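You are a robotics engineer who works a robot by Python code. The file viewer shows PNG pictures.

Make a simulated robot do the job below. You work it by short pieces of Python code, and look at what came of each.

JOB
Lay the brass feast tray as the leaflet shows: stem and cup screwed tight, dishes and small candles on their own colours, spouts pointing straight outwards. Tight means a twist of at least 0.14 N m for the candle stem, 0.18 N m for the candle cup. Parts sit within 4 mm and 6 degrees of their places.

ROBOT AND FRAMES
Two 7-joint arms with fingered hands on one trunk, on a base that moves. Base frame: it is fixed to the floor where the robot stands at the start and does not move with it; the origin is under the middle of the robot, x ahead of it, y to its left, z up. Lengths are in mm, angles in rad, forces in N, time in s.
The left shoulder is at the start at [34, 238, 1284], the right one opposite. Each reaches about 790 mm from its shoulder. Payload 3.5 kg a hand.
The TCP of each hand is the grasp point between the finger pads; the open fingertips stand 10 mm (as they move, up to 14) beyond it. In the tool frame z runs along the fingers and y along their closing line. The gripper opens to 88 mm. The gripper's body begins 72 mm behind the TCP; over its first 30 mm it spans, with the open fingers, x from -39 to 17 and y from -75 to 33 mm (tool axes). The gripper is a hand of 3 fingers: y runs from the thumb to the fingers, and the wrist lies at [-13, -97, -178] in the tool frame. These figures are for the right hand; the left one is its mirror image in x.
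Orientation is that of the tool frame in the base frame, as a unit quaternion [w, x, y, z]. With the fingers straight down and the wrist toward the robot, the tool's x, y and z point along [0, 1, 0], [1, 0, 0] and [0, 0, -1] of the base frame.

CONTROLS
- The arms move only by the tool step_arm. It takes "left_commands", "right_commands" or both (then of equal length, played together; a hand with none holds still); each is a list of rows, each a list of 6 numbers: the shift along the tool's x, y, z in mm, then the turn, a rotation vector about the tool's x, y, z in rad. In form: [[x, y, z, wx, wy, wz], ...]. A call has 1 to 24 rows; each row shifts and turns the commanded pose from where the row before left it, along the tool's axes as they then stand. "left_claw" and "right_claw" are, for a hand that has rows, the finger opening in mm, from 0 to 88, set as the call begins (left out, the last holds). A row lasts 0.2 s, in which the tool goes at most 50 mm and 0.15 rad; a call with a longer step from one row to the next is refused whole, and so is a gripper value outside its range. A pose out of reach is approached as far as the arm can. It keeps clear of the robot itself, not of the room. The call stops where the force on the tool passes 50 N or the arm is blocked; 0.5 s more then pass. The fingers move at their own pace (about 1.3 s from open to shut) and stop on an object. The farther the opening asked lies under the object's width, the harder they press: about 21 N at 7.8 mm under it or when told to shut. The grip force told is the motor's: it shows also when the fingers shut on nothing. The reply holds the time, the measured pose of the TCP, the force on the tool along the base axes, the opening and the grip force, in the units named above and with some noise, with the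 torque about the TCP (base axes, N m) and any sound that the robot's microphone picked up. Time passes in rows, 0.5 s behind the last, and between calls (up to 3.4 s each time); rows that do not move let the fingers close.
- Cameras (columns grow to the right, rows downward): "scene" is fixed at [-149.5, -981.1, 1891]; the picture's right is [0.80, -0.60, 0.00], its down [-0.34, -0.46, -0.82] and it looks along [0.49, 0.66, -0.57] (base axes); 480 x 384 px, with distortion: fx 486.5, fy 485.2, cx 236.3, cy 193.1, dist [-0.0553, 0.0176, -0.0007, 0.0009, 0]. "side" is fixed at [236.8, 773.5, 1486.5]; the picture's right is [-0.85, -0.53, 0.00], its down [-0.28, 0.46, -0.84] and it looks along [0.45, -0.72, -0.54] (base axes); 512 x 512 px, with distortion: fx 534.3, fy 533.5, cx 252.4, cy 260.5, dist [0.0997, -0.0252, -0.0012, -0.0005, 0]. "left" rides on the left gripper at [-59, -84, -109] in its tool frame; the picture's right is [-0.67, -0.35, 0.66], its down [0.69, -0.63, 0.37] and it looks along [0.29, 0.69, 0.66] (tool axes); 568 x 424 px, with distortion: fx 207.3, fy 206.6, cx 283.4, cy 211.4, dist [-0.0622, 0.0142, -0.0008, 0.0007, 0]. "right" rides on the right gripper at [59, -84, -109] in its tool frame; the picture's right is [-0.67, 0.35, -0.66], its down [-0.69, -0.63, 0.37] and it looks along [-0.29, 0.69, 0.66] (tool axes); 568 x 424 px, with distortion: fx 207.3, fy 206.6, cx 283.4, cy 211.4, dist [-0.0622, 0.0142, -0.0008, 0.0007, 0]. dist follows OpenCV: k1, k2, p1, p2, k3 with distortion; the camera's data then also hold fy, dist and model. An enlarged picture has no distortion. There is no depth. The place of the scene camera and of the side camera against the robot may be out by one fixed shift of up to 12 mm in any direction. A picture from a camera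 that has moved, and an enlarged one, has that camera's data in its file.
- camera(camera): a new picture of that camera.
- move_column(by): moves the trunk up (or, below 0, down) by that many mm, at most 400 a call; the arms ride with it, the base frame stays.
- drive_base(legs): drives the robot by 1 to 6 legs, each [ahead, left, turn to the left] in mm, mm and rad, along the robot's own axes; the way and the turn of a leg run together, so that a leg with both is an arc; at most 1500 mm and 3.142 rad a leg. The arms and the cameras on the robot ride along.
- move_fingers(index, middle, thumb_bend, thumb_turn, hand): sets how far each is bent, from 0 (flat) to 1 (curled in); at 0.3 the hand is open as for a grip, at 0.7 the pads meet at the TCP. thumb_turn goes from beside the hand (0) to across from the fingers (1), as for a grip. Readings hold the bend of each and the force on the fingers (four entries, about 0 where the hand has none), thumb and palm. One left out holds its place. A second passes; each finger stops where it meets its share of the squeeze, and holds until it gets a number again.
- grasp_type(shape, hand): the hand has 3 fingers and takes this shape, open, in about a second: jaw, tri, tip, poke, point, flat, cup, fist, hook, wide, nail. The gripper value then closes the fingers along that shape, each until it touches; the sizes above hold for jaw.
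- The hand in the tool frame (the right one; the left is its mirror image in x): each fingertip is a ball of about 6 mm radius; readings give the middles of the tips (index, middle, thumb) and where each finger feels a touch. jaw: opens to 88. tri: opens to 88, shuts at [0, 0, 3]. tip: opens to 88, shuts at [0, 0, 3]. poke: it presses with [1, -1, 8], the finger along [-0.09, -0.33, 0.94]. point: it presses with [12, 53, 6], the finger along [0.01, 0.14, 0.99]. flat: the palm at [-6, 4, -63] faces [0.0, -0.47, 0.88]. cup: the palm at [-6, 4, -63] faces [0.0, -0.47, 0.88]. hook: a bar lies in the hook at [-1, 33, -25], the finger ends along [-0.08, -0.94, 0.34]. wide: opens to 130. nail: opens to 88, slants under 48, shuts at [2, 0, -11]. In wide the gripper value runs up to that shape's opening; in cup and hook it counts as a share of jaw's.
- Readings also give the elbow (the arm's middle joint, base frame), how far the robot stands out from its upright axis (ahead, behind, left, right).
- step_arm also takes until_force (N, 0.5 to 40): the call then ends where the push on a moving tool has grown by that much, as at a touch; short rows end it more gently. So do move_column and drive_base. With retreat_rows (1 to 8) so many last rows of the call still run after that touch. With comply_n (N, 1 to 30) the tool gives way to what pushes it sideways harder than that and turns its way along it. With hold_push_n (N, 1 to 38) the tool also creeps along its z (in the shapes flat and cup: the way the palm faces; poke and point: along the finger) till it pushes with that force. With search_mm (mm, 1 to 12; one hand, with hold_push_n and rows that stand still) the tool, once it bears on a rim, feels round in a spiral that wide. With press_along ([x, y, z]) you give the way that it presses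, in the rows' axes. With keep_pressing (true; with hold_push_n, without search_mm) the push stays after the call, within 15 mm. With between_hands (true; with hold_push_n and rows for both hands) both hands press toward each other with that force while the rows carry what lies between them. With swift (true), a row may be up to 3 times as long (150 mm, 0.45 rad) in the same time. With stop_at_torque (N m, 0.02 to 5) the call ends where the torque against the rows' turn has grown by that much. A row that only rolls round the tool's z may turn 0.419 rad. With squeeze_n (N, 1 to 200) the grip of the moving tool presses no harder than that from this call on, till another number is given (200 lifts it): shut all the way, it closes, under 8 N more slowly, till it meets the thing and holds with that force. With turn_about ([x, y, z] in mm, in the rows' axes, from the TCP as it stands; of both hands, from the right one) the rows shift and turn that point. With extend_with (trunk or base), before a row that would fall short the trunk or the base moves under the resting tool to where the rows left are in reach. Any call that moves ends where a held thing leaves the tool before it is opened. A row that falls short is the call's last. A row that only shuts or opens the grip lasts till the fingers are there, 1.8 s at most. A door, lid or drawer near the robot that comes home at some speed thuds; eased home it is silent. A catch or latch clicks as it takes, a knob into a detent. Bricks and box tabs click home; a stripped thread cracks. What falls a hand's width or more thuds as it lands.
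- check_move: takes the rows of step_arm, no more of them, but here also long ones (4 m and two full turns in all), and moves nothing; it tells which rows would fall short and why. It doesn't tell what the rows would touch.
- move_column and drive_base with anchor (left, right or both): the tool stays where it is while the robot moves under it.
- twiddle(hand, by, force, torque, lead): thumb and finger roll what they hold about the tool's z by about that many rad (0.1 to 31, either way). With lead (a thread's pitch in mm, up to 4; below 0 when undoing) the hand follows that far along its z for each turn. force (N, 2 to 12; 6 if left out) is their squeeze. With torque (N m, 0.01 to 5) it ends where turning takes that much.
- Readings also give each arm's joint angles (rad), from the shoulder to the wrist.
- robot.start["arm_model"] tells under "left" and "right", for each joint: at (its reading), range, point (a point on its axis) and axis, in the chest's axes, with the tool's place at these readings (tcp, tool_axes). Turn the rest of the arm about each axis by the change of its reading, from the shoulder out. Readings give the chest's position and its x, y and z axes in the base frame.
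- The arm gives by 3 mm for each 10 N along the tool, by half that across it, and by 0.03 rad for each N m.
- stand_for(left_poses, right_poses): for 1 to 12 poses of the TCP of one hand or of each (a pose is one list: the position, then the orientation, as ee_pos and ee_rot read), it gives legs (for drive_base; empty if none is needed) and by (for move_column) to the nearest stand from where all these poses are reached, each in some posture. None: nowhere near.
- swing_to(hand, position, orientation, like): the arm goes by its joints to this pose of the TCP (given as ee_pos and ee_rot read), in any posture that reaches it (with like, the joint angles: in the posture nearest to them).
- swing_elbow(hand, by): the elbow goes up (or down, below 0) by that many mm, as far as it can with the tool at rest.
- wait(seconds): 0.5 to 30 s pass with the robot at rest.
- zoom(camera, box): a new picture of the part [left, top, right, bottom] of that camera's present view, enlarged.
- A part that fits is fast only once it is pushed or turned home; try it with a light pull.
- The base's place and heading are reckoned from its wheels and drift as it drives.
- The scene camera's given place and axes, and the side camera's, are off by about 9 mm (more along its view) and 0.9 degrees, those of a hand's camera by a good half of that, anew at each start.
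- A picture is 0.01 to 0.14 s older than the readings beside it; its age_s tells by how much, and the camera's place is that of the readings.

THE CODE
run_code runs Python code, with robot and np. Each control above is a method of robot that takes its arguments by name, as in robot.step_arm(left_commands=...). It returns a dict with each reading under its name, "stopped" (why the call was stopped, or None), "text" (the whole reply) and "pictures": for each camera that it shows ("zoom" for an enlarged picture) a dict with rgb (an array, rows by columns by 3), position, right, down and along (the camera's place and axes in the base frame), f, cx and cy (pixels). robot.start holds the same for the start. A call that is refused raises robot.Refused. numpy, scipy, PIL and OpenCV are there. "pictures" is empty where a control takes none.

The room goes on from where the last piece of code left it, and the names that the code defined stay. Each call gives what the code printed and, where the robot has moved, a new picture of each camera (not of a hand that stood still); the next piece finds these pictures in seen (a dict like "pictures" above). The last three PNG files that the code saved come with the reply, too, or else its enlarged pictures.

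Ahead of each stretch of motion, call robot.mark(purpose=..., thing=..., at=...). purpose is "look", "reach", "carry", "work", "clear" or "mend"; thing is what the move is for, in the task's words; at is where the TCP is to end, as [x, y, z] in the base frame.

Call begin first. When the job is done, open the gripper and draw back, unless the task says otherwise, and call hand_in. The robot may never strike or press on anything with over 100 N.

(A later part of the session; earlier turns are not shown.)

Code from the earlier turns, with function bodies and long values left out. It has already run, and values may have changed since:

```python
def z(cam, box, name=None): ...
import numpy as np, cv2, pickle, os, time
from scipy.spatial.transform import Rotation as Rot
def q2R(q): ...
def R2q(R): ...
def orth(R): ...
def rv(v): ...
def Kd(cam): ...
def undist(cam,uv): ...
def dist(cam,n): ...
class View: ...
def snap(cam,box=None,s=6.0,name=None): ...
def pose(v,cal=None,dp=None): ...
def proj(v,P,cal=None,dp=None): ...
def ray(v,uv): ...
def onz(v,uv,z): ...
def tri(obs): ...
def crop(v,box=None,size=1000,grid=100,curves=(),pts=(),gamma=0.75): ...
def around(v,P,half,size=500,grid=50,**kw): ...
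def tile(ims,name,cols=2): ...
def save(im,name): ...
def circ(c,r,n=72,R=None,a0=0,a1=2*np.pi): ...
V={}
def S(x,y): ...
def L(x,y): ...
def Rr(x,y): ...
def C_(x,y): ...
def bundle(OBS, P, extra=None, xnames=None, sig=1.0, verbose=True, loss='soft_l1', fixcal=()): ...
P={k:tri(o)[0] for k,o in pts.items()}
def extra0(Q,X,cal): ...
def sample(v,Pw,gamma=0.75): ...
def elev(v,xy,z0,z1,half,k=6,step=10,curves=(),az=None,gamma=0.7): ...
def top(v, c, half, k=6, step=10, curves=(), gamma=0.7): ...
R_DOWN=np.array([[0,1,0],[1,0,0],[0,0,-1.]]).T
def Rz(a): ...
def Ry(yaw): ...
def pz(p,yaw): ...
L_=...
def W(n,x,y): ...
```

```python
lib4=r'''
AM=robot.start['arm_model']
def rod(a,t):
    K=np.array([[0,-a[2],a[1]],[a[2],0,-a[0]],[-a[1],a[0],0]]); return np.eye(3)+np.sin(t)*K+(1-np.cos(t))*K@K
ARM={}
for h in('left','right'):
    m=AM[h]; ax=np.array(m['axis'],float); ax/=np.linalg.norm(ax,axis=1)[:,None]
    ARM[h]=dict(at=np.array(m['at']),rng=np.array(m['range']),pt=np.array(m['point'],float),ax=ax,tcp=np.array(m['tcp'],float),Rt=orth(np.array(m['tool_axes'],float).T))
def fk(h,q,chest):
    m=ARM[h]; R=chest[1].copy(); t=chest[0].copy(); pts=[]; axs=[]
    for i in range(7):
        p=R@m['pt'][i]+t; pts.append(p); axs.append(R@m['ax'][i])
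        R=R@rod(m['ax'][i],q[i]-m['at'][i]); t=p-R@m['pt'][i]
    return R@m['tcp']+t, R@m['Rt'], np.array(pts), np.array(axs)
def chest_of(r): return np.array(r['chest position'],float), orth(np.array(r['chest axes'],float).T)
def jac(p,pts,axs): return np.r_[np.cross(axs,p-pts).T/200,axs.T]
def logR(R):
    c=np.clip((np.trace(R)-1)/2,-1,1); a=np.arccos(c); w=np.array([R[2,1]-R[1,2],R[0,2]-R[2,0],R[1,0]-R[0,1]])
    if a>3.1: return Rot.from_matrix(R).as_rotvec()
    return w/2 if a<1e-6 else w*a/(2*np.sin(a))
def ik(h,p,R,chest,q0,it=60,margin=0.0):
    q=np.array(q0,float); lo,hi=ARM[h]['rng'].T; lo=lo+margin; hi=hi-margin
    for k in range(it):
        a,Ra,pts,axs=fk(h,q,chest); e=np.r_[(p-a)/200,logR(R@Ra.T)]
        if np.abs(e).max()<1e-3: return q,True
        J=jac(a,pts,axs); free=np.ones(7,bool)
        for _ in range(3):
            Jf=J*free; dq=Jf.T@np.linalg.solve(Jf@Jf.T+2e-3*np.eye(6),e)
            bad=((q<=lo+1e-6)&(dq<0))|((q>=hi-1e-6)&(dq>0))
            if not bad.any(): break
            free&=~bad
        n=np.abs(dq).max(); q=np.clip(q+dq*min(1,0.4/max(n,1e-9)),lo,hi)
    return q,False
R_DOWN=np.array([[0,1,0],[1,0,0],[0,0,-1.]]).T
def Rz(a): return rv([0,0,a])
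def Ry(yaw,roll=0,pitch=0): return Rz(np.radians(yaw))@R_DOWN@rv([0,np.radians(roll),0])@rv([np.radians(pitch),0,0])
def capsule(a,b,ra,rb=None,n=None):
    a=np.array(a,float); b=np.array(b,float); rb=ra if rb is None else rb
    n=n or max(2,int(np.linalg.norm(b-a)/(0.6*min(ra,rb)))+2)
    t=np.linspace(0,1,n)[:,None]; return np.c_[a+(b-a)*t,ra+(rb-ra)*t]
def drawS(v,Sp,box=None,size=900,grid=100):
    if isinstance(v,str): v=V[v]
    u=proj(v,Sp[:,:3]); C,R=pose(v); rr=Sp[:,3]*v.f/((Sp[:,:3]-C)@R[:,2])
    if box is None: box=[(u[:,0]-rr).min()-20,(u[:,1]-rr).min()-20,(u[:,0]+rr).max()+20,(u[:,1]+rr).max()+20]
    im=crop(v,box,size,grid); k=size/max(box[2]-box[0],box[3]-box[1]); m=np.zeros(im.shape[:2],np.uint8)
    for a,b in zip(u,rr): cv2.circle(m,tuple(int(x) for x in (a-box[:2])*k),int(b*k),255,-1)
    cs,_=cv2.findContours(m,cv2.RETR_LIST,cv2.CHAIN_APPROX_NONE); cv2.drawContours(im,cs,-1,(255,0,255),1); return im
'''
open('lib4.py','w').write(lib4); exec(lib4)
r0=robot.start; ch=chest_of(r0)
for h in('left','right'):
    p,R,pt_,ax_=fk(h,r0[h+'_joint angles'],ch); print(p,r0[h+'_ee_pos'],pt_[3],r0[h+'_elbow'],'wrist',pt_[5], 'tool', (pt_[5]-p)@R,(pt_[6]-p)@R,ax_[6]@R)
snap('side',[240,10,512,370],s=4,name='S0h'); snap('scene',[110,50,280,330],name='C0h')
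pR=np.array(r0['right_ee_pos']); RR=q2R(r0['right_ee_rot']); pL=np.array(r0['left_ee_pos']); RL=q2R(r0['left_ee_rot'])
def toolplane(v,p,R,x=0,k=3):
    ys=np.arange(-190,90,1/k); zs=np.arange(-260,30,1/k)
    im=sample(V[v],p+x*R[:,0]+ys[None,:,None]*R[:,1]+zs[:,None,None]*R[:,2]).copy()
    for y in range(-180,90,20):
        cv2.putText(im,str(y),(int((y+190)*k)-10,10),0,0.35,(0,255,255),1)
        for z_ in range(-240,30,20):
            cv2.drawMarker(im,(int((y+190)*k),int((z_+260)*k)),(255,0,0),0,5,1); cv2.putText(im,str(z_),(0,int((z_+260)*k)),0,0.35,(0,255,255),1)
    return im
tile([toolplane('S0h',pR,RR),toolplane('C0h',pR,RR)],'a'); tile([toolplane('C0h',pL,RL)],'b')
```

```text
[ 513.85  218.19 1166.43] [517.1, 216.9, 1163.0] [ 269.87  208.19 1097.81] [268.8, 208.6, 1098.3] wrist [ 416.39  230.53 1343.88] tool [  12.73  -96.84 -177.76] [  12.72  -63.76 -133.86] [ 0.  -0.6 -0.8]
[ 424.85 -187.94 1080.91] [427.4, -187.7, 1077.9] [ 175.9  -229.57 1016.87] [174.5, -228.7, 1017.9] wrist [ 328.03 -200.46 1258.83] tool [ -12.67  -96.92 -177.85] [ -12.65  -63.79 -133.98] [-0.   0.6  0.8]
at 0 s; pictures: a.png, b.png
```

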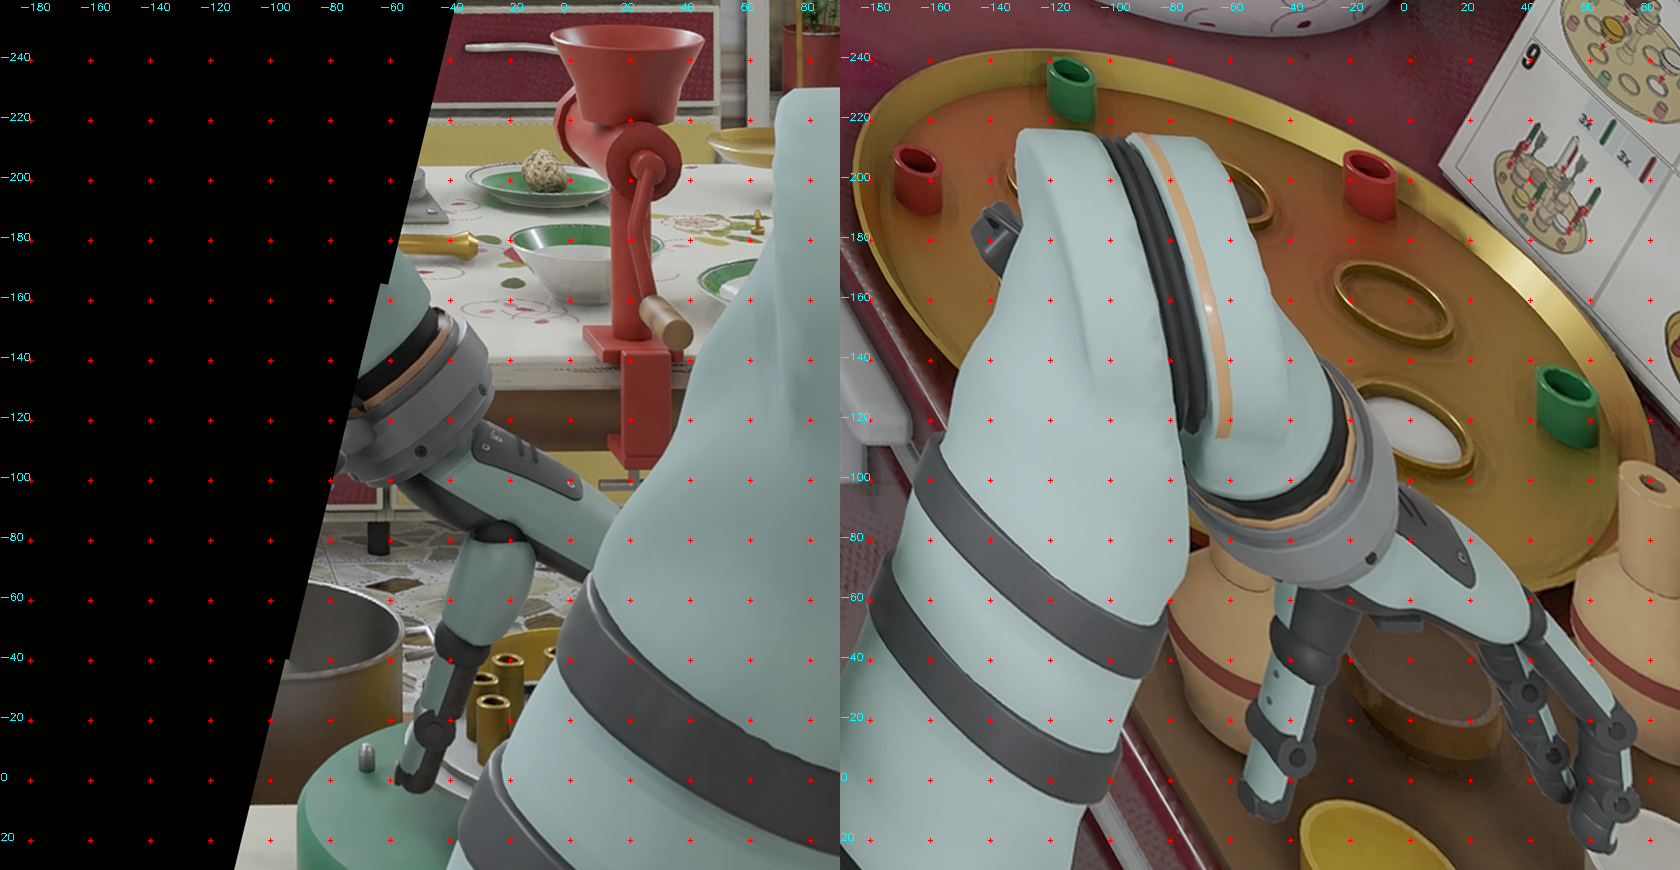

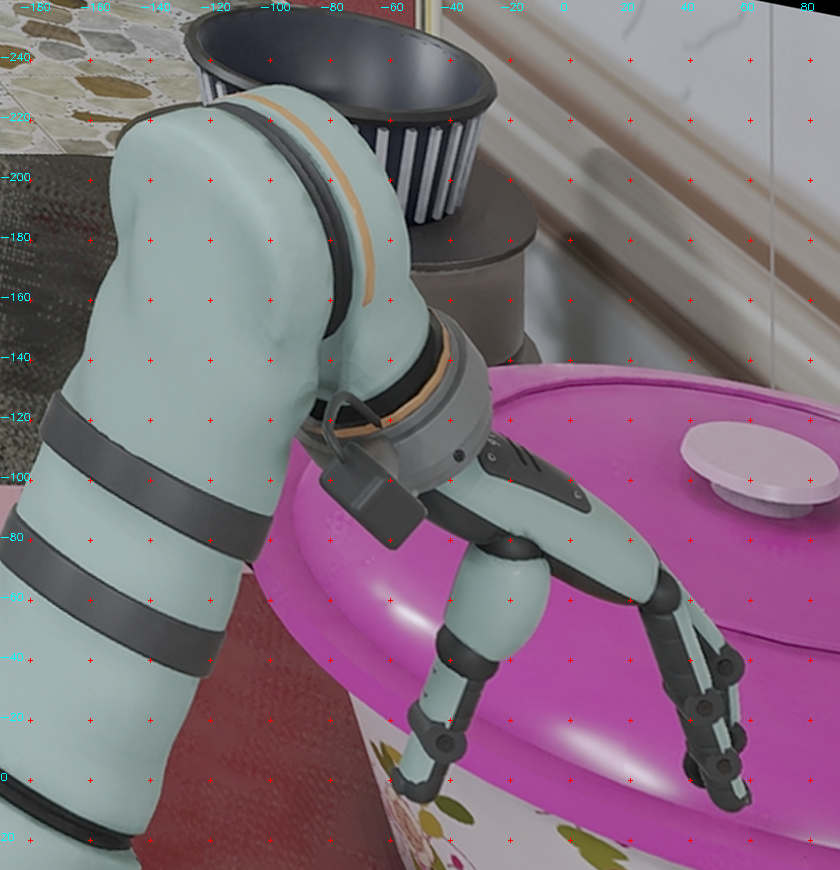

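```python
# spouts
def E(v,xy,a,z):
    C,R=pose(V[v]); d=np.array(xy[:2])-C[:2]; d/=np.linalg.norm(d); e=np.array([d[1],-d[0],0]); return (v,proj(V[v],np.array([xy[0],xy[1],z])+a*e))
spA,e=tri([S(809,431),L(721,545),Rr(856,371),C_(731,704)]); print(spA,e,spA-P['jugA'])
spB,e=tri([S(793,367),L(736,442),C_(861,718)]); print(spB,e,spB-P['jugB'])
lib5=r'''
def hand_spheres(h,o=40,shape='jaw'):
    c=(88-o)/2; Sp=[]
    Sp+=[capsule([0,-20,-74],[0,-27+0.25*c,-58],15,17),capsule([0,-27+0.25*c,-58],[0,-35+0.45*c,-40],17,11),capsule([0,-35+0.45*c,-40],[0,-43+0.75*c,-13],10,9),capsule([0,-43+0.75*c,-13],[0,-50+c,2],9,7)]
    Sp+=[capsule([12,33,-62],[10,46-0.35*c,-27],9,8),capsule([10,46-0.35*c,-27],[7,52-0.8*c,-8],8,7.5),capsule([7,52-0.8*c,-8],[5,50-c,3],7.5,6.5)]
    Sp+=[capsule([-14,33,-62],[-13,54-0.35*c,-25],9,8),capsule([-13,54-0.35*c,-25],[-11,56-0.8*c,-5],8,7.5),capsule([-11,56-0.8*c,-5],[-9,50-c,3],7.5,6.5)]
    for x in(5,-11,-27): Sp.append(capsule([x,-45,-105],[x,24 if x>-20 else 10,-68 if x>-20 else -76],14,12))
    a=np.linspace(0,2*np.pi,16,endpoint=False)[:,None]
    Sp.append(np.c_[np.array([-13,-55,-122])+27*(np.cos(a)*[1,0,0]+np.sin(a)*[0,0.8,-0.6]),np.full(16,15)])
    Sp.append(capsule([-13,-70,-142],[-13,-97,-178],37,48))
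    Sp.append(capsule([61,-88,-113],[66,-100,-125],18,20))
    Sp=np.vstack(Sp)
    if h=='left': Sp[:,0]*=-1
    return Sp
def place_spheres(Sp,p,R): return np.c_[Sp[:,:3]@R.T+p,Sp[:,3]]
def arm_spheres(pts): return np.vstack([capsule(pts[5],pts[3],44,48),capsule(pts[3],pts[1],50,55)])
# obstacles: upright cylinders (x,y,r,z0,z1)
def cyl_of(kind,x,y,zb,az=0):
    T={'stem':[(13,0,14),(8,14,64),(14,64,85),(8,85,102),(3,102,114.5)],'pan':[(28,0,16)],'cup':[(15,0,36)],'dish':[(29,0,28)],
       'jug':[(29,0,52),(21,52,62),(12,62,106)],'sprig':[(3,0,70),(10,70,82),(18,82,137)],'small':[(9,0,107),(2,107,116)],'big':[(11,0,147),(2,147,156)],'sock':[(13,0,21)]}
    c=[(x,y,r,zb+a,zb+b) for r,a,b in T[kind.replace('sjug','jug')]]
    if kind=='sjug': c+=[(x+d*np.cos(az),y+d*np.sin(az),6,zb+a,zb+b) for d,a,b in((32,40,64),(38,55,74),(43,62,80))]
    return c
def clearance(Sp,obs,detail=False):
    names=[n for n in obs for _ in obs[n]]; O=np.array([c for n in obs for c in obs[n]])
    dr=np.hypot(Sp[:,None,0]-O[None,:,0],Sp[:,None,1]-O[None,:,1])-O[None,:,2]
    dz=np.maximum(O[None,:,3]-Sp[:,None,2],Sp[:,None,2]-O[None,:,4])
    d=np.where((dr>0)&(dz>0),np.hypot(dr,dz),np.maximum(dr,dz))-Sp[:,3:4]
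    i,j=np.unravel_index(d.argmin(),d.shape)
    return (d[i,j],names[j],i) if detail else d[i,j]
def fixed_obs(P):
    o={}
    o['leaflet']=[(870+(z-827)*0.58+20,y,20,z-12,z+12) for z in range(840,1100,24) for y in range(0,410,25)]
    o['parleaf']=[(x,-330-(1115-z)*0.5-20,20,z-15,z+15) for z in range(860,1110,30) for x in range(670,900,25)]
    o['pot']=[(860,700,205,823,990),(860,700,140,823,1015),(860,700,35,823,1035)]
    o['perf']=[(583,-336,38,840,933),(449,-352,60,840,952),(293,-355,78,840,952)]
    a=P['sp1']; b=P['sp3']; o['sblock']=[(x,a[1]+(b[1]-a[1])*(x-a[0])/(b[0]-a[0]),13,829,a[2]) for x in np.arange(a[0]-8,b[0]+12,8)]
    a=P['c1']; b=P['big']; o['cblock']=[(x,a[1]+(b[1]-a[1])*(x-a[0])/(b[0]-a[0]),22,829,a[2]-90) for x in np.arange(a[0],b[0]+5,12)]
    for n in('R1','R2','R3','G1','G2','G3'): q=P['sock'+n]; o['sock'+n]=cyl_of('sock',q[0],q[1],q[2]-21)
    return o
'''
open('lib5.py','w').write(lib5); exec(lib5)
P['ringS2']=P['ringY']+P['ringB']-np.r_[688.5,313.5,830.5]
ZB=829.5; ZT=825
azA=np.arctan2(*(spA-P['jugA'])[1::-1]); azB=np.arctan2(*(spB-P['jugB'])[1::-1]); print(np.degrees([azA,azB]))
ctr=np.array([688.5,313.5]); azS={n:np.arctan2(*(P[n][:2]-ctr)[::-1]) for n in('ringS1','ringS2','ringP')}; print({k:np.degrees(a) for k,a in azS.items()})
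# name, kind, source xy, source bottom z, dest xy, dest bottom z, grip height above bottom, opening
SEQ=[('stem','stem',P['stemtop'],ZB,ctr,841.5,75,50),('pan','pan',P['pan'],ZB,ctr,935,12.5,74),('cup','cup',P['cup'],ZB,ctr,947,27,52),
('dW','dish',P['dW'],ZB,P['ringW'],ZT,21,76),('dB','dish',P['dB'],ZB,P['ringB'],ZT,21,76),('dY','dish',P['dY'],ZB,P['ringY'],ZT,21,76),
('jugP','jug',P['jugP'],ZB,P['ringP'],ZT,92,44),('jugB','sjug',P['jugB'],ZB,P['ringS2'],ZT,92,44),('jugA','sjug',P['jugA'],ZB,P['ringS1'],ZT,92,44),
('sp1','sprig',P['sp1'],831,P['ringP'],885,62,24),('sp2','sprig',P['sp2'],831,P['ringS2'],885,62,24),('sp3','sprig',P['sp3'],831,P['ringS1'],885,62,24),
('big','big',P['big'],830,ctr,960,125,42),
('c1','small',P['c1'],830,P['sockR2'],ZT,90,36),('c2','small',P['c2'],830,P['sockG1'],ZT,90,36),('c3','small',P['c3'],830,P['sockR3'],ZT,90,36),
('c4','small',P['c4'],830,P['sockG3'],ZT,90,36),('c5','small',P['c5'],830,P['sockR1'],ZT,90,36),('c6','small',P['c6'],830,P['sockG2'],ZT,90,36)]
def world(k):
    o=fixed_obs(P)
    for i,(n,kind,s,zs,d,zd,g,op) in enumerate(SEQ):
        if i<k: o[n]=cyl_of(kind,d[0],d[1],zd,np.arctan2(d[1]-ctr[1],d[0]-ctr[0]))
        elif i>k: o[n]=cyl_of(kind,s[0],s[1],zs,{'jugA':azA,'jugB':azB}.get(n,0))
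    return o
yaws=np.arange(-120,121,15); print('      ',' '.join('%4d'%y for y in yaws))
for k,(n,kind,s,zs,d,zd,g,op) in enumerate(SEQ):
    o=world(k); H=hand_spheres('left',op)
    for roll in ([0] if kind!='sprig' else [-45,45]):
      for lab,q,zb in(('pick',s,zs),('put ',d,zd)):
        oo={a:b for a,b in o.items() if not(kind=='sprig' and a in('sblock',))}
        print('%-5s%s'%(n,lab)[:2] if 0 else '%-4s%s'%(n,lab[:2]),' '.join('%4d'%min(99,clearance(place_spheres(H,np.array([q[0],q[1],zb+g]),Ry(y,roll)),oo)) for y in yaws),roll or '')
tile([drawS('C0h',place_spheres(hand_spheres('left',88),pL,RL),size=700),drawS('S0h',place_spheres(hand_spheres('left',88),pL,RL),size=700)],'a')
```

```text
[730.32  40.87 904.05] [0.3  0.63 0.1  0.53] [ -0.04 -40.18 -31.97]
[778.27 -13.3  905.41] [1.06 1.36 0.3 ] [ 40.15  -0.37 -30.64]
[-90.05  -0.52]
{'ringS1': np.float64(-122.08900419495993), 'ringS2': np.float64(118.43966002659427), 'ringP': np.float64(-0.9470058742879227)}
       -120 -105  -90  -75  -60  -45  -30  -15    0   15   30   45   60   75   90  105  120
stempi   13   15   11   17   20   24   31   35   41   43   42   37   33   32   32   30   31 
stempu   99   99   99   99   99   99   99   99   99   99   99   99   99   99   99   99   99 
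pan pi  -15  -16  -15  -11   -7   -2    5   -5  -24   -8  -14  -19  -23  -20  -21  -27  -21 
pan pu   25   25   25   25   25   25   25   25   25   25   25   25   25   25   25   25   25 
cup pi    2    0   -8   -7   -2   -2    0    5   14   15    8    5    7    0  -10  -15  -18 
cup pu   13   13   13   13   13   13   13   13   13   13   13   13   13   13   13   13   13 
dW  pi   17   18   24   20   15    2   -9  -14   -8   -7    0  -13  -13  -10   -5    9   15 
dW  pu    0  -10  -12  -14  -27  -29  -16   -6    5   16   22   20   19   23   21   16   20 
dB  pi   19   30   38   31   23   14    4   -3   -5    0    8   11   16   21   23   21   12 
dB  pu    0   -2    0    9   16   19   14   11    0  -10  -14  -13  -26  -28  -16   -6    5 
dY  pi   10   12    7    7   11   20   33   39   42   41   29   16    6    3    7   10   16 
dY  pu    6   17   22   18   17   22   21   17   21   23   30   23   19   22   12    9   -1 
jugPpi   99   99   99   99   99   99   99   99   99   99   99   99   99   99   99   99   99 
jugPpu   33   42   52   47   37   29   29   28   24   24   26   33   36   39   38   36   28 
jugBpi   23   17   13   13   16   22   28   35   42   36   28   21   14   10   10   12   13 
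jugBpu   29   18   11    8   12   17   20   26   35   44   53   48   36   29   29   28   25 
jugApi   95   90   87   85   84   85   88   92   96   99   99   94   89   85   83   83   84 
jugApu   24   24   27   33   36   38   37   35   27   16    8    6   10   14   17   24   33 
sp1 pi  -29  -23  -29  -25  -22  -16   -7    1    5   12   19   25   15    0   -6   -8   -6 -45
sp1 pu    0    3    3    3    3    3    3    3    3    3    3    3    0   -7  -10   -5    3 -45
sp1 pi    7    5   -2  -10   -8  -12  -13  -11   -7  -17  -16  -14  -23  -22  -27  -26  -20 45
sp1 pu    5    5    5    5    5    5    5    5    5    5    5    5    5    5    5    0   -4 45
sp2 pi  -20  -24  -27  -25  -22  -14   -6    2    7   14   21   26   14   -8   -7   -6  -14 -45
sp2 pu    3    3    3    3    3    3    3    3    3    3    3    3    3    3    3    3    3 -45
sp2 pi    7    0   -1   -2  -12  -11  -14  -11  -13  -10   -9  -15  -21  -22  -26  -25  -18 45
sp2 pu    5    5    5    5    5    5    5    5    5    5    5    5    5    5  -24   -7    5 45
sp3 pi  -15   -9    2    9   15   20   24   28   33   37   32   28   15   -1   -2   -9   -7 -45
sp3 pu    3  -13  -16    3    0  -13  -16   -5    3    3    3    3    3    3    3    3    3 -45
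sp3 pi    7    7    1   -8  -10   -8  -17  -21  -19  -20  -25  -12   -3    9   16   19   21 45
sp3 pu    5    5    5    5    5    5    5    5    5    5    5    5    5    5    5    5    5 45
big pi   25   31   38   35   28   22   17   14   13   14   13    3    1    5    0    0    5 
big pu   68   68   70   71   70   70   68   68   69   68   70   69   69   70   69   69   70 
c1  pi   20   26   26   20   12    3   -7  -11   -3   -6   -1    6   16   24   31   25   19 
c1  pu   20   20   21   25   32   24   23    6    0   -3   -9  -10  -16  -16  -14   -6    5 
c2  pi   20   26   26   19   12    3   -7  -11   -4   -7   -1    6   15   24   30   25   19 
c2  pu    5   -8   -5  -14  -16  -16  -11   -6   10   23   25   24   25   21   16   17   21 
c3  pi   20   26   26   19   12    3   -7  -11   -3   -6   -1    7   16   24   30   13    8 
c3  pu    4   18   24   23   23   24   18   15   18   19   20   24   30   22   20    5   -1 
c4  pi   21   27   26   19   12    3   -7  -11   -3   -6   -1    7   16   21    3   -2    4 
c4  pu   17   17   19   25   33   45   45   24    4   -8   -5  -14  -16  -15  -11   -5   11 
c5  pi   20   26   26   19   12    3   -7  -11   -3   -6   -1    6   15    3   -2   -2    3 
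c5  pu    0   -3   -9  -10  -15  -16  -14   -6    6   20   26   25   25   25   19   17   20 
c6  pi   43   42   42   43   43   45   48   51   49   45   29   19   16    3   -3   -3    3 
c6  pu   10   22   24   23   24   20   16   16   21   19   21   27   34   43   45   28    7
at 0 s; pictures: a.png
```

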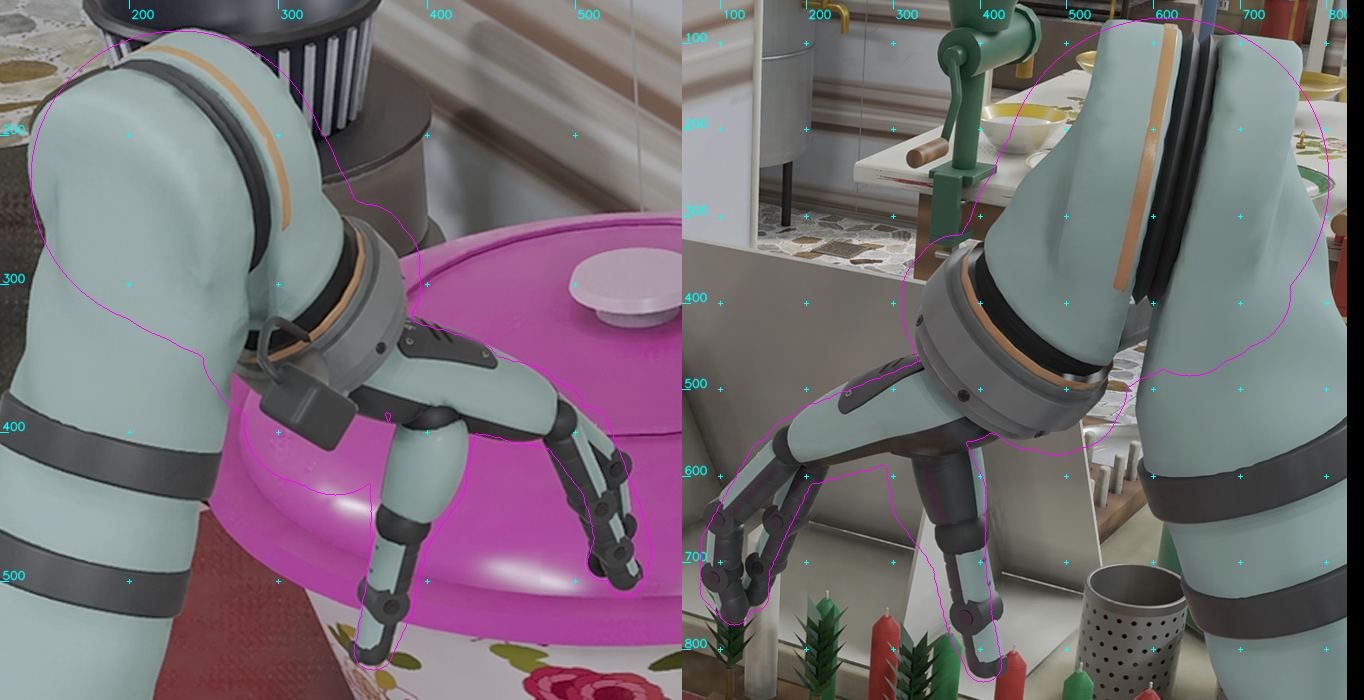

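```python
def chest_at(bx,by,hd,dz=0):
    R=Rz(np.radians(hd)); return np.array([bx,by,0])+R@np.array([-19.6,0,1278.6+dz]), R@ch[1]
def swivel_family(h,p,R,chest,q0,n=9,step=0.22):
    q,ok=ik(h,p,R,chest,q0,margin=0.05)
    if not ok: return []
    out=[q]
    for sg in(1,-1):
        qq=q.copy(); prev=None
        for i in range(n):
            a,Ra,pts_,axs=fk(h,qq,chest); N=np.linalg.svd(jac(a,pts_,axs))[2][-1]
            N=N*np.sign(N@(prev if prev is not None else sg*np.array([0,0,1,0,0,0,0.])) or 1); prev=N
            q2,ok=ik(h,p,R,chest,qq+N*step*1.5,it=12,margin=0.05)
            if not ok or np.abs(q2-qq).max()<0.03: break
            qq=q2; out.append(qq.copy())
    return out
YW={'stem':(-30,0),'pan':(-30,0),'cup':(5,0),'dW':(-65,20),'dB':(-60,-30),'dY':(-15,0),'jugP':(-15,20),'jugB':(-60,59),'jugA':(0,-32),
'sp1':(25,20),'sp2':(20,30),'sp3':(10,20),'big':(-45,0),'c1':(-65,-35),'c2':(-65,15),'c3':(-65,0),'c4':(-65,-20),'c5':(-65,15),'c6':(-45,0)}
qs=np.array([0.9,0.3,0.2,1.0,1.1,-1.5,0.9])
def test_stand(st,verbose=False):
    c=chest_at(*st); worst=[]; 
    for k,(n,kind,s,zs,d,zd,g,op) in enumerate(SEQ):
        o=world(k)
        for j,(q,zb) in enumerate(((s,zs),(d,zd))):
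            p=np.array([q[0],q[1],zb+g]); R=Ry(YW[n][j],-45 if kind=='sprig' else 0)
            fam=swivel_family('left',p,R,c,qs,n=5)
            if not fam: worst.append((n,j,'NO')); continue
            F=[fk('left',qq,c)[2] for qq in fam]
            cl=np.array([clearance(arm_spheres(f),o) for f in F])
            if verbose:
                i=np.argsort([f[3][2] for f in F]); print(n,j,'q4 %.2f'%fam[0][3],' '.join('%d/%.1f/%d'%(F[a][3][2],fam[a][5],cl[a]) for a in i))
            if cl.max()<25 or fam[0][3]<0.45: worst.append((n,j,int(cl.max()),round(fam[0][3],2)))
    return worst
t=time.time()
for st in [(150,75,-60,0),(170,30,-45,0),(190,0,-30,0),(160,30,-60,0),(150,100,-75,0)]:
    print(st,fk('left',qs,chest_at(*st))[2][1],test_stand(st),time.time()-t)
test_stand((160,50,-50,0),True)
```

```text
(150, 75, -60, 0) [ 372.94  165.26 1285.35] [('jugP', 0, 'NO'), ('c2', 1, 10, np.float64(1.83)), ('c6', 1, 'NO')] 1.255565881729126
(170, 30, -45, 0) [ 361.98  174.89 1285.35] [('jugP', 0, 'NO'), ('c2', 1, 11, np.float64(1.78)), ('c6', 1, 'NO')] 2.4374377727508545
(190, 0, -30, 0) [ 337.94  189.64 1285.35] [('jugP', 0, 'NO'), ('c2', 1, 14, np.float64(1.69)), ('c6', 1, 'NO')] 3.6878275871276855
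(160, 30, -60, 0) [ 382.94  120.26 1285.35] [('jugP', 0, 'NO'), ('c2', 1, 15, np.float64(1.84)), ('c6', 1, 'NO')] 4.774787187576294
(150, 100, -75, 0) [ 388.71  129.49 1285.35] [('jugP', 0, 'NO'), ('c2', 1, 11, np.float64(1.89)), ('c3', 1, 'NO'), ('c6', 1, 'NO')] 5.8051917552948
stem 0 q4 2.12 976/-1.8/106 979/-1.7/125 981/-1.9/87 990/-1.6/143 994/-1.6/147 995/-2.0/74 1017/-2.0/71 1047/-2.0/81 1082/-2.0/100 1120/-1.9/119
stem 1 q4 2.14 976/-1.9/133 978/-1.8/160 984/-1.9/96 990/-1.7/176 1013/-1.5/187 1047/-1.4/195 1088/-1.3/204 1135/-1.1/210 1182/-1.0/210 1225/-0.9/210 1244/-0.9/210
pan 0 q4 1.61 987/-1.3/22 991/-1.4/21 992/-1.3/35 1003/-1.3/52 1004/-1.3/29 1020/-1.2/66 1026/-1.3/46 1055/-1.3/65 1087/-1.2/66 1120/-1.1/66 1151/-1.1/66
pan 1 q4 2.21 977/-2.0/148 979/-2.1/115 987/-1.9/150 992/-2.1/74 1008/-1.7/150 1041/-1.6/149 1084/-1.4/150 1134/-1.3/150 1185/-1.1/150 1231/-1.0/149
cup 0 q4 1.83 978/-1.9/74 981/-2.0/58 982/-1.7/91 990/-2.1/46 991/-1.6/93 995/-1.6/93 1005/-2.1/41 1026/-2.2/48 1053/-2.2/63 1086/-2.1/80
cup 1 q4 2.26 979/-2.2/141 984/-2.0/157 985/-2.2/90 1002/-2.3/55 1003/-1.9/163 1035/-1.7/167 1078/-1.6/168 1128/-1.4/168 1183/-1.2/168 1226/-1.1/168
dW 0 q4 1.89 976/-1.6/32 980/-1.7/31 982/-1.5/41 992/-1.8/34 998/-1.4/51 1000/-1.8/37 1024/-1.2/62 1057/-1.1/69 1092/-0.9/73 1125/-0.8/73 1154/-0.7/73
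dW 1 q4 1.92 976/-1.5/62 977/-1.4/62 983/-1.4/61 984/-1.5/62 1000/-1.5/62 1025/-1.5/62 1057/-1.5/61 1096/-1.5/59 1137/-1.4/58 1177/-1.3/58 1210/-1.3/59
dB 0 q4 2.08 980/-1.8/69 983/-1.6/75 986/-1.9/64 994/-1.5/79 1015/-1.3/79 1043/-1.1/79 1076/-1.0/79 1109/-0.8/79 1140/-0.7/79 1167/-0.6/79
dB 1 q4 1.47 997/-1.8/70 1002/-2.0/58 1003/-1.7/76 1016/-2.1/46 1018/-1.5/76 1041/-1.3/76 1072/-1.1/76 1107/-0.9/76 1144/-0.7/76 1178/-0.5/76 1204/-0.4/76
dY 0 q4 2.20 990/-1.6/90 993/-1.5/90 993/-1.7/87 1003/-1.4/90 1003/-1.8/82 1008/-1.3/90 1019/-1.8/78 1039/-1.9/75 1063/-1.9/74 1088/-2.0/75
dY 1 q4 2.15 994/-1.4/132 1001/-1.3/132 1016/-1.2/132 1036/-1.1/132 1061/-1.0/132 1089/-1.0/132 1118/-0.9/132 1147/-0.8/132 1174/-0.8/132 1200/-0.8/132 1219/-0.8/132
jugP 1 q4 1.88 986/-1.7/58 989/-1.7/60 993/-1.7/58 1002/-1.6/63 1011/-1.7/60 1041/-1.6/64 1082/-1.5/67 1131/-1.4/68 1183/-1.3/68 1234/-1.1/68 1279/-1.0/68
jugB 0 q4 1.83 991/-1.9/113 996/-2.0/114 997/-1.7/113 1011/-2.0/117 1016/-1.6/116 1033/-2.1/119 1046/-1.4/102 1084/-1.2/98 1127/-1.0/110 1168/-0.9/120 1204/-0.7/120
jugB 1 q4 2.17 976/-1.8/99 978/-1.9/99 987/-1.9/99 1004/-2.0/99 1031/-2.0/99 1067/-2.0/99 1111/-1.9/99 1163/-1.8/99 1216/-1.7/99 1243/-1.6/99
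jugA 0 q4 2.08 978/-1.8/163 980/-1.8/144 984/-1.7/186 992/-1.9/138 997/-1.7/197 1015/-1.9/138 1049/-1.8/122 1092/-1.8/117 1139/-1.7/125 1183/-1.6/141 1220/-1.5/156
jugA 1 q4 2.25 977/-2.1/112 980/-2.0/112 982/-2.3/112 992/-1.8/112 1014/-1.6/112 1046/-1.4/112 1084/-1.2/112 1127/-1.0/112 1170/-0.9/112 1209/-0.7/112 1242/-0.6/112
sp1 0 q4 1.85 977/-1.3/99 977/-1.2/99 984/-1.4/99 984/-1.0/99 993/-0.9/99 997/-1.5/99 1016/-1.6/99
sp1 1 q4 1.76 987/-1.7/65 989/-1.5/71 997/-1.9/59 1001/-1.3/75 1017/-2.1/53 1023/-1.1/75 1054/-0.9/75 1092/-0.7/75 1135/-0.5/75 1173/-0.3/75 1197/-0.2/75
sp2 0 q4 1.74 979/-1.1/111 980/-1.0/111 985/-1.2/111 988/-0.9/111 997/-0.9/111 999/-1.2/110 1020/-1.3/98 1046/-1.4/92
sp2 1 q4 1.96 981/-1.8/159 993/-1.6/159 1011/-1.4/159 1037/-1.1/159 1069/-0.9/159 1106/-0.7/159 1148/-0.5/159
sp3 0 q4 1.54 989/-0.9/127 991/-0.9/127 994/-0.9/107 1000/-0.9/127 1007/-0.9/92 1015/-0.9/127 1026/-0.9/127 1027/-0.9/87 1031/-0.9/127 1052/-0.9/86 1080/-0.9/98
sp3 1 q4 2.26 986/-1.7/99 992/-1.5/99 1004/-1.3/99 1022/-1.1/99 1046/-0.9/99 1074/-0.8/99 1103/-0.6/99 1128/-0.5/99 1149/-0.5/99 1167/-0.4/99 1176/-0.4/99
big 0 q4 1.31 1055/-1.6/156 1058/-1.5/124 1061/-1.5/155 1071/-1.5/92 1074/-1.5/154 1092/-1.4/74 1092/-1.5/155 1120/-1.3/77 1153/-1.2/98 1186/-1.1/128 1218/-0.9/157
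big 1 q4 2.37 1015/-2.8/120 1024/-2.6/126 1047/-2.4/138 1082/-2.1/157 1127/-1.9/177 1182/-1.6/195 1231/-1.5/204
c1 0 q4 2.00 981/-1.7/147 986/-1.7/147 988/-1.7/144 997/-1.7/147 1006/-1.7/95 1036/-1.6/50 1072/-1.5/35 1112/-1.4/59 1152/-1.4/99
c1 1 q4 1.28 1040/-2.0/1 1044/-1.8/2 1047/-2.1/2 1059/-1.6/10 1063/-2.1/-14 1083/-1.4/24 1085/-2.1/-29 1113/-1.2/37 1148/-1.0/50 1182/-0.9/60 1213/-0.7/66
c2 0 q4 1.92 985/-1.7/147 988/-1.7/147 995/-1.7/130 1002/-1.7/147 1016/-1.6/78 1047/-1.5/37 1084/-1.4/33 1124/-1.3/62 1163/-1.2/102
c2 1 q4 1.80 990/-1.7/-9 995/-1.7/-9 995/-1.6/-1 1009/-1.6/10 1011/-1.7/-3 1039/-1.6/8 1077/-1.5/2 1123/-1.4/-6 1173/-1.3/-12 1222/-1.2/-8 1262/-1.1/0
c3 0 q4 1.82 993/-1.7/148 994/-1.7/148 1003/-1.6/115 1006/-1.7/148 1012/-1.7/148 1026/-1.5/65 1058/-1.4/31 1095/-1.3/36 1134/-1.2/69 1172/-1.1/103
c3 1 q4 2.25 990/-1.8/131 1007/-1.7/131 1031/-1.5/131 1061/-1.3/131 1097/-1.2/131 1136/-1.0/131
c4 0 q4 1.70 1003/-1.6/148 1003/-1.7/148 1014/-1.7/148 1014/-1.6/101 1030/-1.7/148 1037/-1.5/56 1068/-1.3/31 1105/-1.2/43 1143/-1.1/76 1179/-1.0/103
c4 1 q4 1.63 1005/-2.2/46 1008/-2.0/58 1014/-2.3/32 1022/-1.8/68 1032/-2.4/24 1047/-1.6/75 1080/-1.3/77 1119/-1.1/77 1162/-0.9/77 1205/-0.7/77
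c5 0 q4 1.55 1016/-1.6/147 1017/-1.6/137 1026/-1.7/148 1028/-1.5/91 1042/-1.7/147 1050/-1.4/52 1061/-1.6/147 1081/-1.3/37 1116/-1.1/54 1152/-1.0/86 1186/-0.9/109
c5 1 q4 2.25 977/-1.8/63 979/-1.7/63 983/-1.9/62 988/-1.7/63 998/-1.9/59 1023/-1.9/56 1057/-1.9/53 1099/-1.9/52 1147/-1.8/54 1195/-1.7/58 1235/-1.6/60
c6 0 q4 1.44 1027/-1.5/170 1029/-1.5/131 1033/-1.5/170 1041/-1.5/91 1047/-1.5/173 1063/-1.4/60 1066/-1.4/174 1092/-1.3/53 1126/-1.2/71 1161/-1.1/102 1195/-1.0/130
at 0 s; pictures: none, as the robot has not moved
```

```python
YW['c2']=(-65,35); YW['c1']=(-65,-40)
for st in [(130,40,-45,0),(110,30,-45,0),(110,40,-55,0),(100,20,-45,0),(120,30,-38,0),(100,30,-50,0)]:
    c=chest_at(*st); print(st,fk('left',qs,c)[2][1],test_stand(st))
    o=world(0); mn=99
    for t_ in np.linspace(0,1,11):
        c=chest_at(st[0]*t_,st[1]*t_,st[2]*t_); 
        p,R,pt_,_=fk('right',r0['right_joint angles'],c); a=clearance(np.vstack([arm_spheres(pt_),place_spheres(hand_spheres('right',88),p,R)]),o,True)
        p2,R,pt_,_=fk('left',r0['left_joint angles'],c); b=clearance(np.vstack([arm_spheres(pt_),place_spheres(hand_spheres('left',88),p2,R)]),o,True)
        if min(a[0],b[0])<mn: mn=min(a[0],b[0]); w=(t_,a,b)
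    print('   drive clearance',w,'right tcp',p,'left tcp',p2)
test_stand((110,30,-45,0),True)
```

```text
(130, 40, -45, 0) [ 321.98  184.89 1285.35] []
   drive clearance (np.float64(0.2), (np.float64(62.3581865574467), 'perf', np.int64(12)), (np.float64(229.8123939543696), 'jugP', np.int64(42))) right tcp [ 296.67 -392.6  1080.91] left tcp [ 646.78 -168.35 1166.43]
(110, 30, -45, 0) [ 301.98  174.89 1285.35] []
   drive clearance (np.float64(0.1), (np.float64(63.08259148672869), 'perf', np.int64(12)), (np.float64(236.1933119520675), 'jugP', np.int64(61))) right tcp [ 276.67 -402.6  1080.91] left tcp [ 626.78 -178.35 1166.43]
(110, 40, -55, 0) [ 324.23  149.35 1285.35] [('jugP', 0, 'NO')]
   drive clearance (np.float64(0.0), (np.float64(64.43423150284708), 'perf', np.int64(12)), (np.float64(249.74293676507483), 'jugP', np.int64(61))) right tcp [ 199.02 -414.97 1080.91] left tcp [ 582.75 -254.93 1166.43]
(100, 20, -45, 0) [ 291.98  164.89 1285.35] []
   drive clearance (np.float64(0.1), (np.float64(63.13747904987548), 'perf', np.int64(12)), (np.float64(235.7439576762389), 'jugP', np.int64(61))) right tcp [ 266.67 -412.6  1080.91] left tcp [ 616.78 -188.35 1166.43]
(120, 30, -38, 0) [ 292.89  197.21 1285.35] []
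   drive clearance (np.float64(0.30000000000000004), (np.float64(60.52607169955051), 'perf', np.int64(12)), (np.float64(215.02603107281595), 'jugP', np.int64(12))) right tcp [ 338.15 -379.07 1080.91] left tcp [ 658.32 -113.82 1166.43]
(100, 30, -50, 0) [ 303.88  157.6  1285.35] []
   drive clearance (np.float64(0.1), (np.float64(64.24457732908722), 'perf', np.int64(12)), (np.float64(234.7372853761642), 'jugP', np.int64(61))) right tcp [ 228.33 -415.48 1080.91] left tcp [ 596.66 -222.6  1166.43]
stem 0 q4 2.03 978/-1.8/122 979/-1.7/139 986/-1.8/106 990/-1.6/152 994/-1.6/152 1004/-1.8/94 1031/-1.8/92 1065/-1.8/99 1103/-1.7/114 1142/-1.7/130
stem 1 q4 1.93 983/-1.8/160 988/-1.7/171 988/-1.8/126 1004/-1.9/98 1006/-1.6/186 1035/-1.5/192 1075/-1.3/202 1122/-1.2/209 1171/-1.0/210 1218/-0.9/210 1258/-0.8/210
pan 0 q4 1.38 1005/-1.3/37 1008/-1.3/32 1010/-1.3/50 1019/-1.2/38 1022/-1.2/64 1039/-1.2/66 1040/-1.2/49 1066/-1.1/63 1096/-1.0/66 1127/-1.0/66 1156/-0.9/66
pan 1 q4 2.00 986/-1.9/149 989/-1.9/150 995/-2.0/116 1005/-1.7/150 1014/-2.0/88 1035/-1.6/149 1076/-1.4/150 1125/-1.3/150 1177/-1.1/149 1228/-0.9/149 1274/-0.8/150
cup 0 q4 1.70 985/-1.8/89 987/-1.7/93 990/-1.8/74 995/-1.5/93 1001/-1.9/63 1003/-1.5/93 1020/-2.0/59 1046/-2.0/64 1077/-1.9/77 1111/-1.9/92
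cup 1 q4 2.04 991/-2.0/159 991/-2.1/141 1003/-2.1/101 1005/-1.9/163 1024/-2.1/80 1033/-1.7/167 1074/-1.6/168 1124/-1.4/168 1179/-1.2/168 1233/-1.0/168 1282/-0.9/168
dW 0 q4 1.68 984/-1.7/33 988/-1.5/39 990/-1.8/34 1003/-1.8/39 1003/-1.4/48 1022/-1.9/46 1028/-1.2/58 1060/-1.0/67 1095/-0.9/72 1129/-0.7/73 1159/-0.6/73
dW 1 q4 1.70 981/-1.4/62 985/-1.4/62 986/-1.4/62 996/-1.3/60 1000/-1.5/62 1022/-1.4/62 1054/-1.4/62 1091/-1.4/62 1131/-1.3/61 1169/-1.2/62 1201/-1.1/62
dB 0 q4 1.90 977/-1.7/72 977/-1.9/65 986/-1.6/77 986/-2.0/60 1002/-2.0/56 1006/-1.4/79 1034/-1.2/79 1069/-1.0/79 1106/-0.8/79 1142/-0.7/79 1171/-0.6/79
dB 1 q4 1.19 1024/-1.6/76 1025/-1.8/71 1032/-1.5/76 1036/-1.8/63 1048/-1.3/76 1053/-1.9/57 1072/-1.2/76 1101/-1.0/76 1131/-0.8/76 1159/-0.7/76 1182/-0.5/76
dY 0 q4 2.10 982/-1.5/90 982/-1.5/90 989/-1.4/90 989/-1.6/89 995/-1.3/90 1005/-1.7/87 1027/-1.7/85 1054/-1.7/83 1083/-1.7/83 1113/-1.7/84
dY 1 q4 2.01 978/-1.5/132 978/-1.6/132 985/-1.4/132 1000/-1.3/132 1023/-1.2/132 1052/-1.1/132 1086/-1.0/132 1121/-0.9/132 1154/-0.8/132 1186/-0.8/132 1214/-0.8/132
jugP 0 q4 2.43 989/-1.7/242 989/-1.7/235 994/-1.7/245 999/-1.7/228 1019/-1.7/224 1048/-1.7/223 1084/-1.7/227 1124/-1.7/219 1163/-1.6/213 1197/-1.6/212
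jugP 1 q4 1.62 1005/-1.6/62 1008/-1.6/62 1013/-1.6/63 1023/-1.6/63 1028/-1.5/65 1048/-1.5/64 1085/-1.4/67 1129/-1.3/68 1176/-1.2/68 1222/-1.0/68 1260/-0.9/68
jugB 0 q4 1.57 1013/-1.8/117 1017/-1.7/117 1019/-1.9/118 1032/-1.5/118 1035/-2.0/119 1056/-2.0/120 1059/-1.4/120 1092/-1.2/120 1130/-1.0/120 1167/-0.8/120 1200/-0.7/120
jugB 1 q4 1.97 981/-1.8/99 984/-1.9/99 985/-1.8/99 995/-2.0/99 1015/-2.0/99 1046/-2.0/99 1086/-1.9/99 1135/-1.8/99 1189/-1.7/99 1242/-1.6/99 1290/-1.4/99
jugA 0 q4 1.87 989/-1.7/181 990/-1.7/163 997/-1.7/197 1000/-1.8/154 1012/-1.6/197 1022/-1.7/158 1054/-1.7/145 1095/-1.6/140 1140/-1.5/145 1181/-1.4/155 1216/-1.3/166
jugA 1 q4 2.06 977/-2.1/112 982/-1.9/112 983/-2.2/112 998/-2.3/112 999/-1.7/112 1027/-1.5/112 1064/-1.3/112 1109/-1.1/112 1156/-0.9/112 1201/-0.7/112 1239/-0.6/112
sp1 0 q4 1.74 979/-1.1/99 982/-1.2/99 983/-1.0/99 993/-1.3/99 993/-0.9/99 995/-0.9/99 1010/-1.4/99 1034/-1.5/99
sp1 1 q4 1.52 1005/-1.6/71 1010/-1.4/75 1012/-1.7/67 1025/-1.2/75 1030/-1.8/63 1050/-1.0/75 1057/-1.9/61 1084/-0.8/75 1124/-0.5/75 1165/-0.3/75 1198/-0.2/75
sp2 0 q4 1.57 988/-0.9/111 988/-1.0/111 994/-0.9/111 997/-1.0/111 1006/-0.8/111 1013/-0.8/111 1013/-1.1/111 1036/-1.1/111 1063/-1.2/111
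sp2 1 q4 1.83 984/-1.7/159 984/-1.9/157 993/-1.5/159 995/-2.1/153 1011/-1.3/159 1037/-1.1/159 1072/-0.9/159 1112/-0.6/159 1155/-0.4/159 1198/-0.2/159 1202/-0.2/159
sp3 0 q4 1.31 1009/-0.8/127 1010/-0.8/127 1015/-0.8/127 1018/-0.8/127 1028/-0.8/119 1032/-0.9/127 1047/-0.8/115 1050/-0.9/127 1069/-0.8/119 1072/-0.9/127 1095/-0.7/125
sp3 1 q4 2.12 976/-1.6/99 978/-1.8/99 982/-1.4/99 987/-2.0/99 997/-1.2/99 1020/-1.1/99 1049/-0.9/99 1082/-0.7/99 1113/-0.6/99 1139/-0.5/99 1161/-0.4/99
big 0 q4 0.98 1097/-1.4/157 1099/-1.4/157 1102/-1.4/157 1107/-1.3/145 1113/-1.4/157 1123/-1.2/131 1129/-1.3/157 1144/-1.1/129 1168/-1.0/138 1194/-0.9/155 1220/-0.8/157
big 1 q4 2.15 1026/-2.7/116 1027/-2.8/101 1037/-2.5/142 1062/-2.2/152 1100/-2.0/169 1147/-1.8/186 1201/-1.5/200 1256/-1.3/206
c1 0 q4 1.90 987/-1.7/147 991/-1.7/147 995/-1.7/148 1003/-1.7/147 1016/-1.6/137 1046/-1.5/93 1083/-1.4/71 1123/-1.3/80 1162/-1.2/109
c1 1 q4 0.78 1102/-1.7/28 1102/-1.8/26 1108/-1.6/31 1109/-1.8/15 1120/-1.4/35 1121/-1.8/6 1136/-1.3/42 1137/-1.8/-1 1154/-1.2/50 1173/-1.1/55 1191/-1.0/60
c2 0 q4 1.79 995/-1.7/147 997/-1.7/147 1004/-1.6/147 1010/-1.7/147 1013/-1.7/147 1026/-1.5/123 1057/-1.4/84 1094/-1.3/70 1132/-1.2/83 1170/-1.0/113
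c2 1 q4 1.48 1018/-1.7/8 1022/-1.7/3 1022/-1.6/18 1034/-1.5/29 1035/-1.7/3 1056/-1.7/10 1087/-1.7/23 1124/-1.6/21 1164/-1.5/15 1201/-1.4/17 1230/-1.3/22
c3 0 q4 1.65 1006/-1.6/148 1008/-1.7/148 1016/-1.6/147 1019/-1.7/148 1032/-1.7/147 1038/-1.4/111 1068/-1.3/79 1104/-1.2/72 1142/-1.1/90 1178/-0.9/119
c3 1 q4 2.13 976/-2.0/131 979/-2.1/131 983/-1.8/131 1000/-1.7/131 1026/-1.5/131 1061/-1.3/131 1102/-1.1/131 1146/-1.0/131 1182/-0.8/131
c4 0 q4 1.50 1021/-1.6/148 1022/-1.6/148 1031/-1.5/143 1032/-1.7/148 1049/-1.7/148 1052/-1.4/104 1062/-1.6/148 1081/-1.2/79 1115/-1.1/79 1151/-1.0/98 1185/-0.8/127
c4 1 q4 1.41 1026/-1.9/59 1031/-2.1/49 1033/-1.8/68 1047/-2.1/42 1051/-1.6/74 1069/-2.2/38 1078/-1.4/77 1113/-1.2/77 1151/-1.0/77 1190/-0.8/77 1224/-0.6/77
c5 0 q4 1.31 1042/-1.6/147 1042/-1.5/147 1050/-1.6/147 1052/-1.4/132 1065/-1.6/147 1071/-1.3/102 1085/-1.6/147 1098/-1.2/86 1129/-1.0/91 1161/-0.9/110 1193/-0.7/138
c5 1 q4 2.05 977/-1.8/63 982/-1.7/63 982/-1.8/63 993/-1.6/63 996/-1.8/61 1021/-1.8/59 1056/-1.8/57 1100/-1.7/57 1148/-1.7/59 1195/-1.6/61 1232/-1.5/63
c6 0 q4 1.18 1056/-1.4/174 1058/-1.4/168 1063/-1.4/174 1068/-1.3/136 1076/-1.4/174 1086/-1.3/112 1093/-1.3/174 1110/-1.2/102 1139/-1.1/108 1170/-0.9/127 1200/-0.8/153
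c6 1 q4 2.39 988/-1.7/132 991/-1.7/132 1001/-1.6/132 1021/-1.5/132 1050/-1.5/132 1086/-1.4/132 1127/-1.3/132 1170/-1.3/132 1212/-1.2/132 1251/-1.2/132 1286/-1.2/132
at 0 s; pictures: none, as the robot has not moved
```

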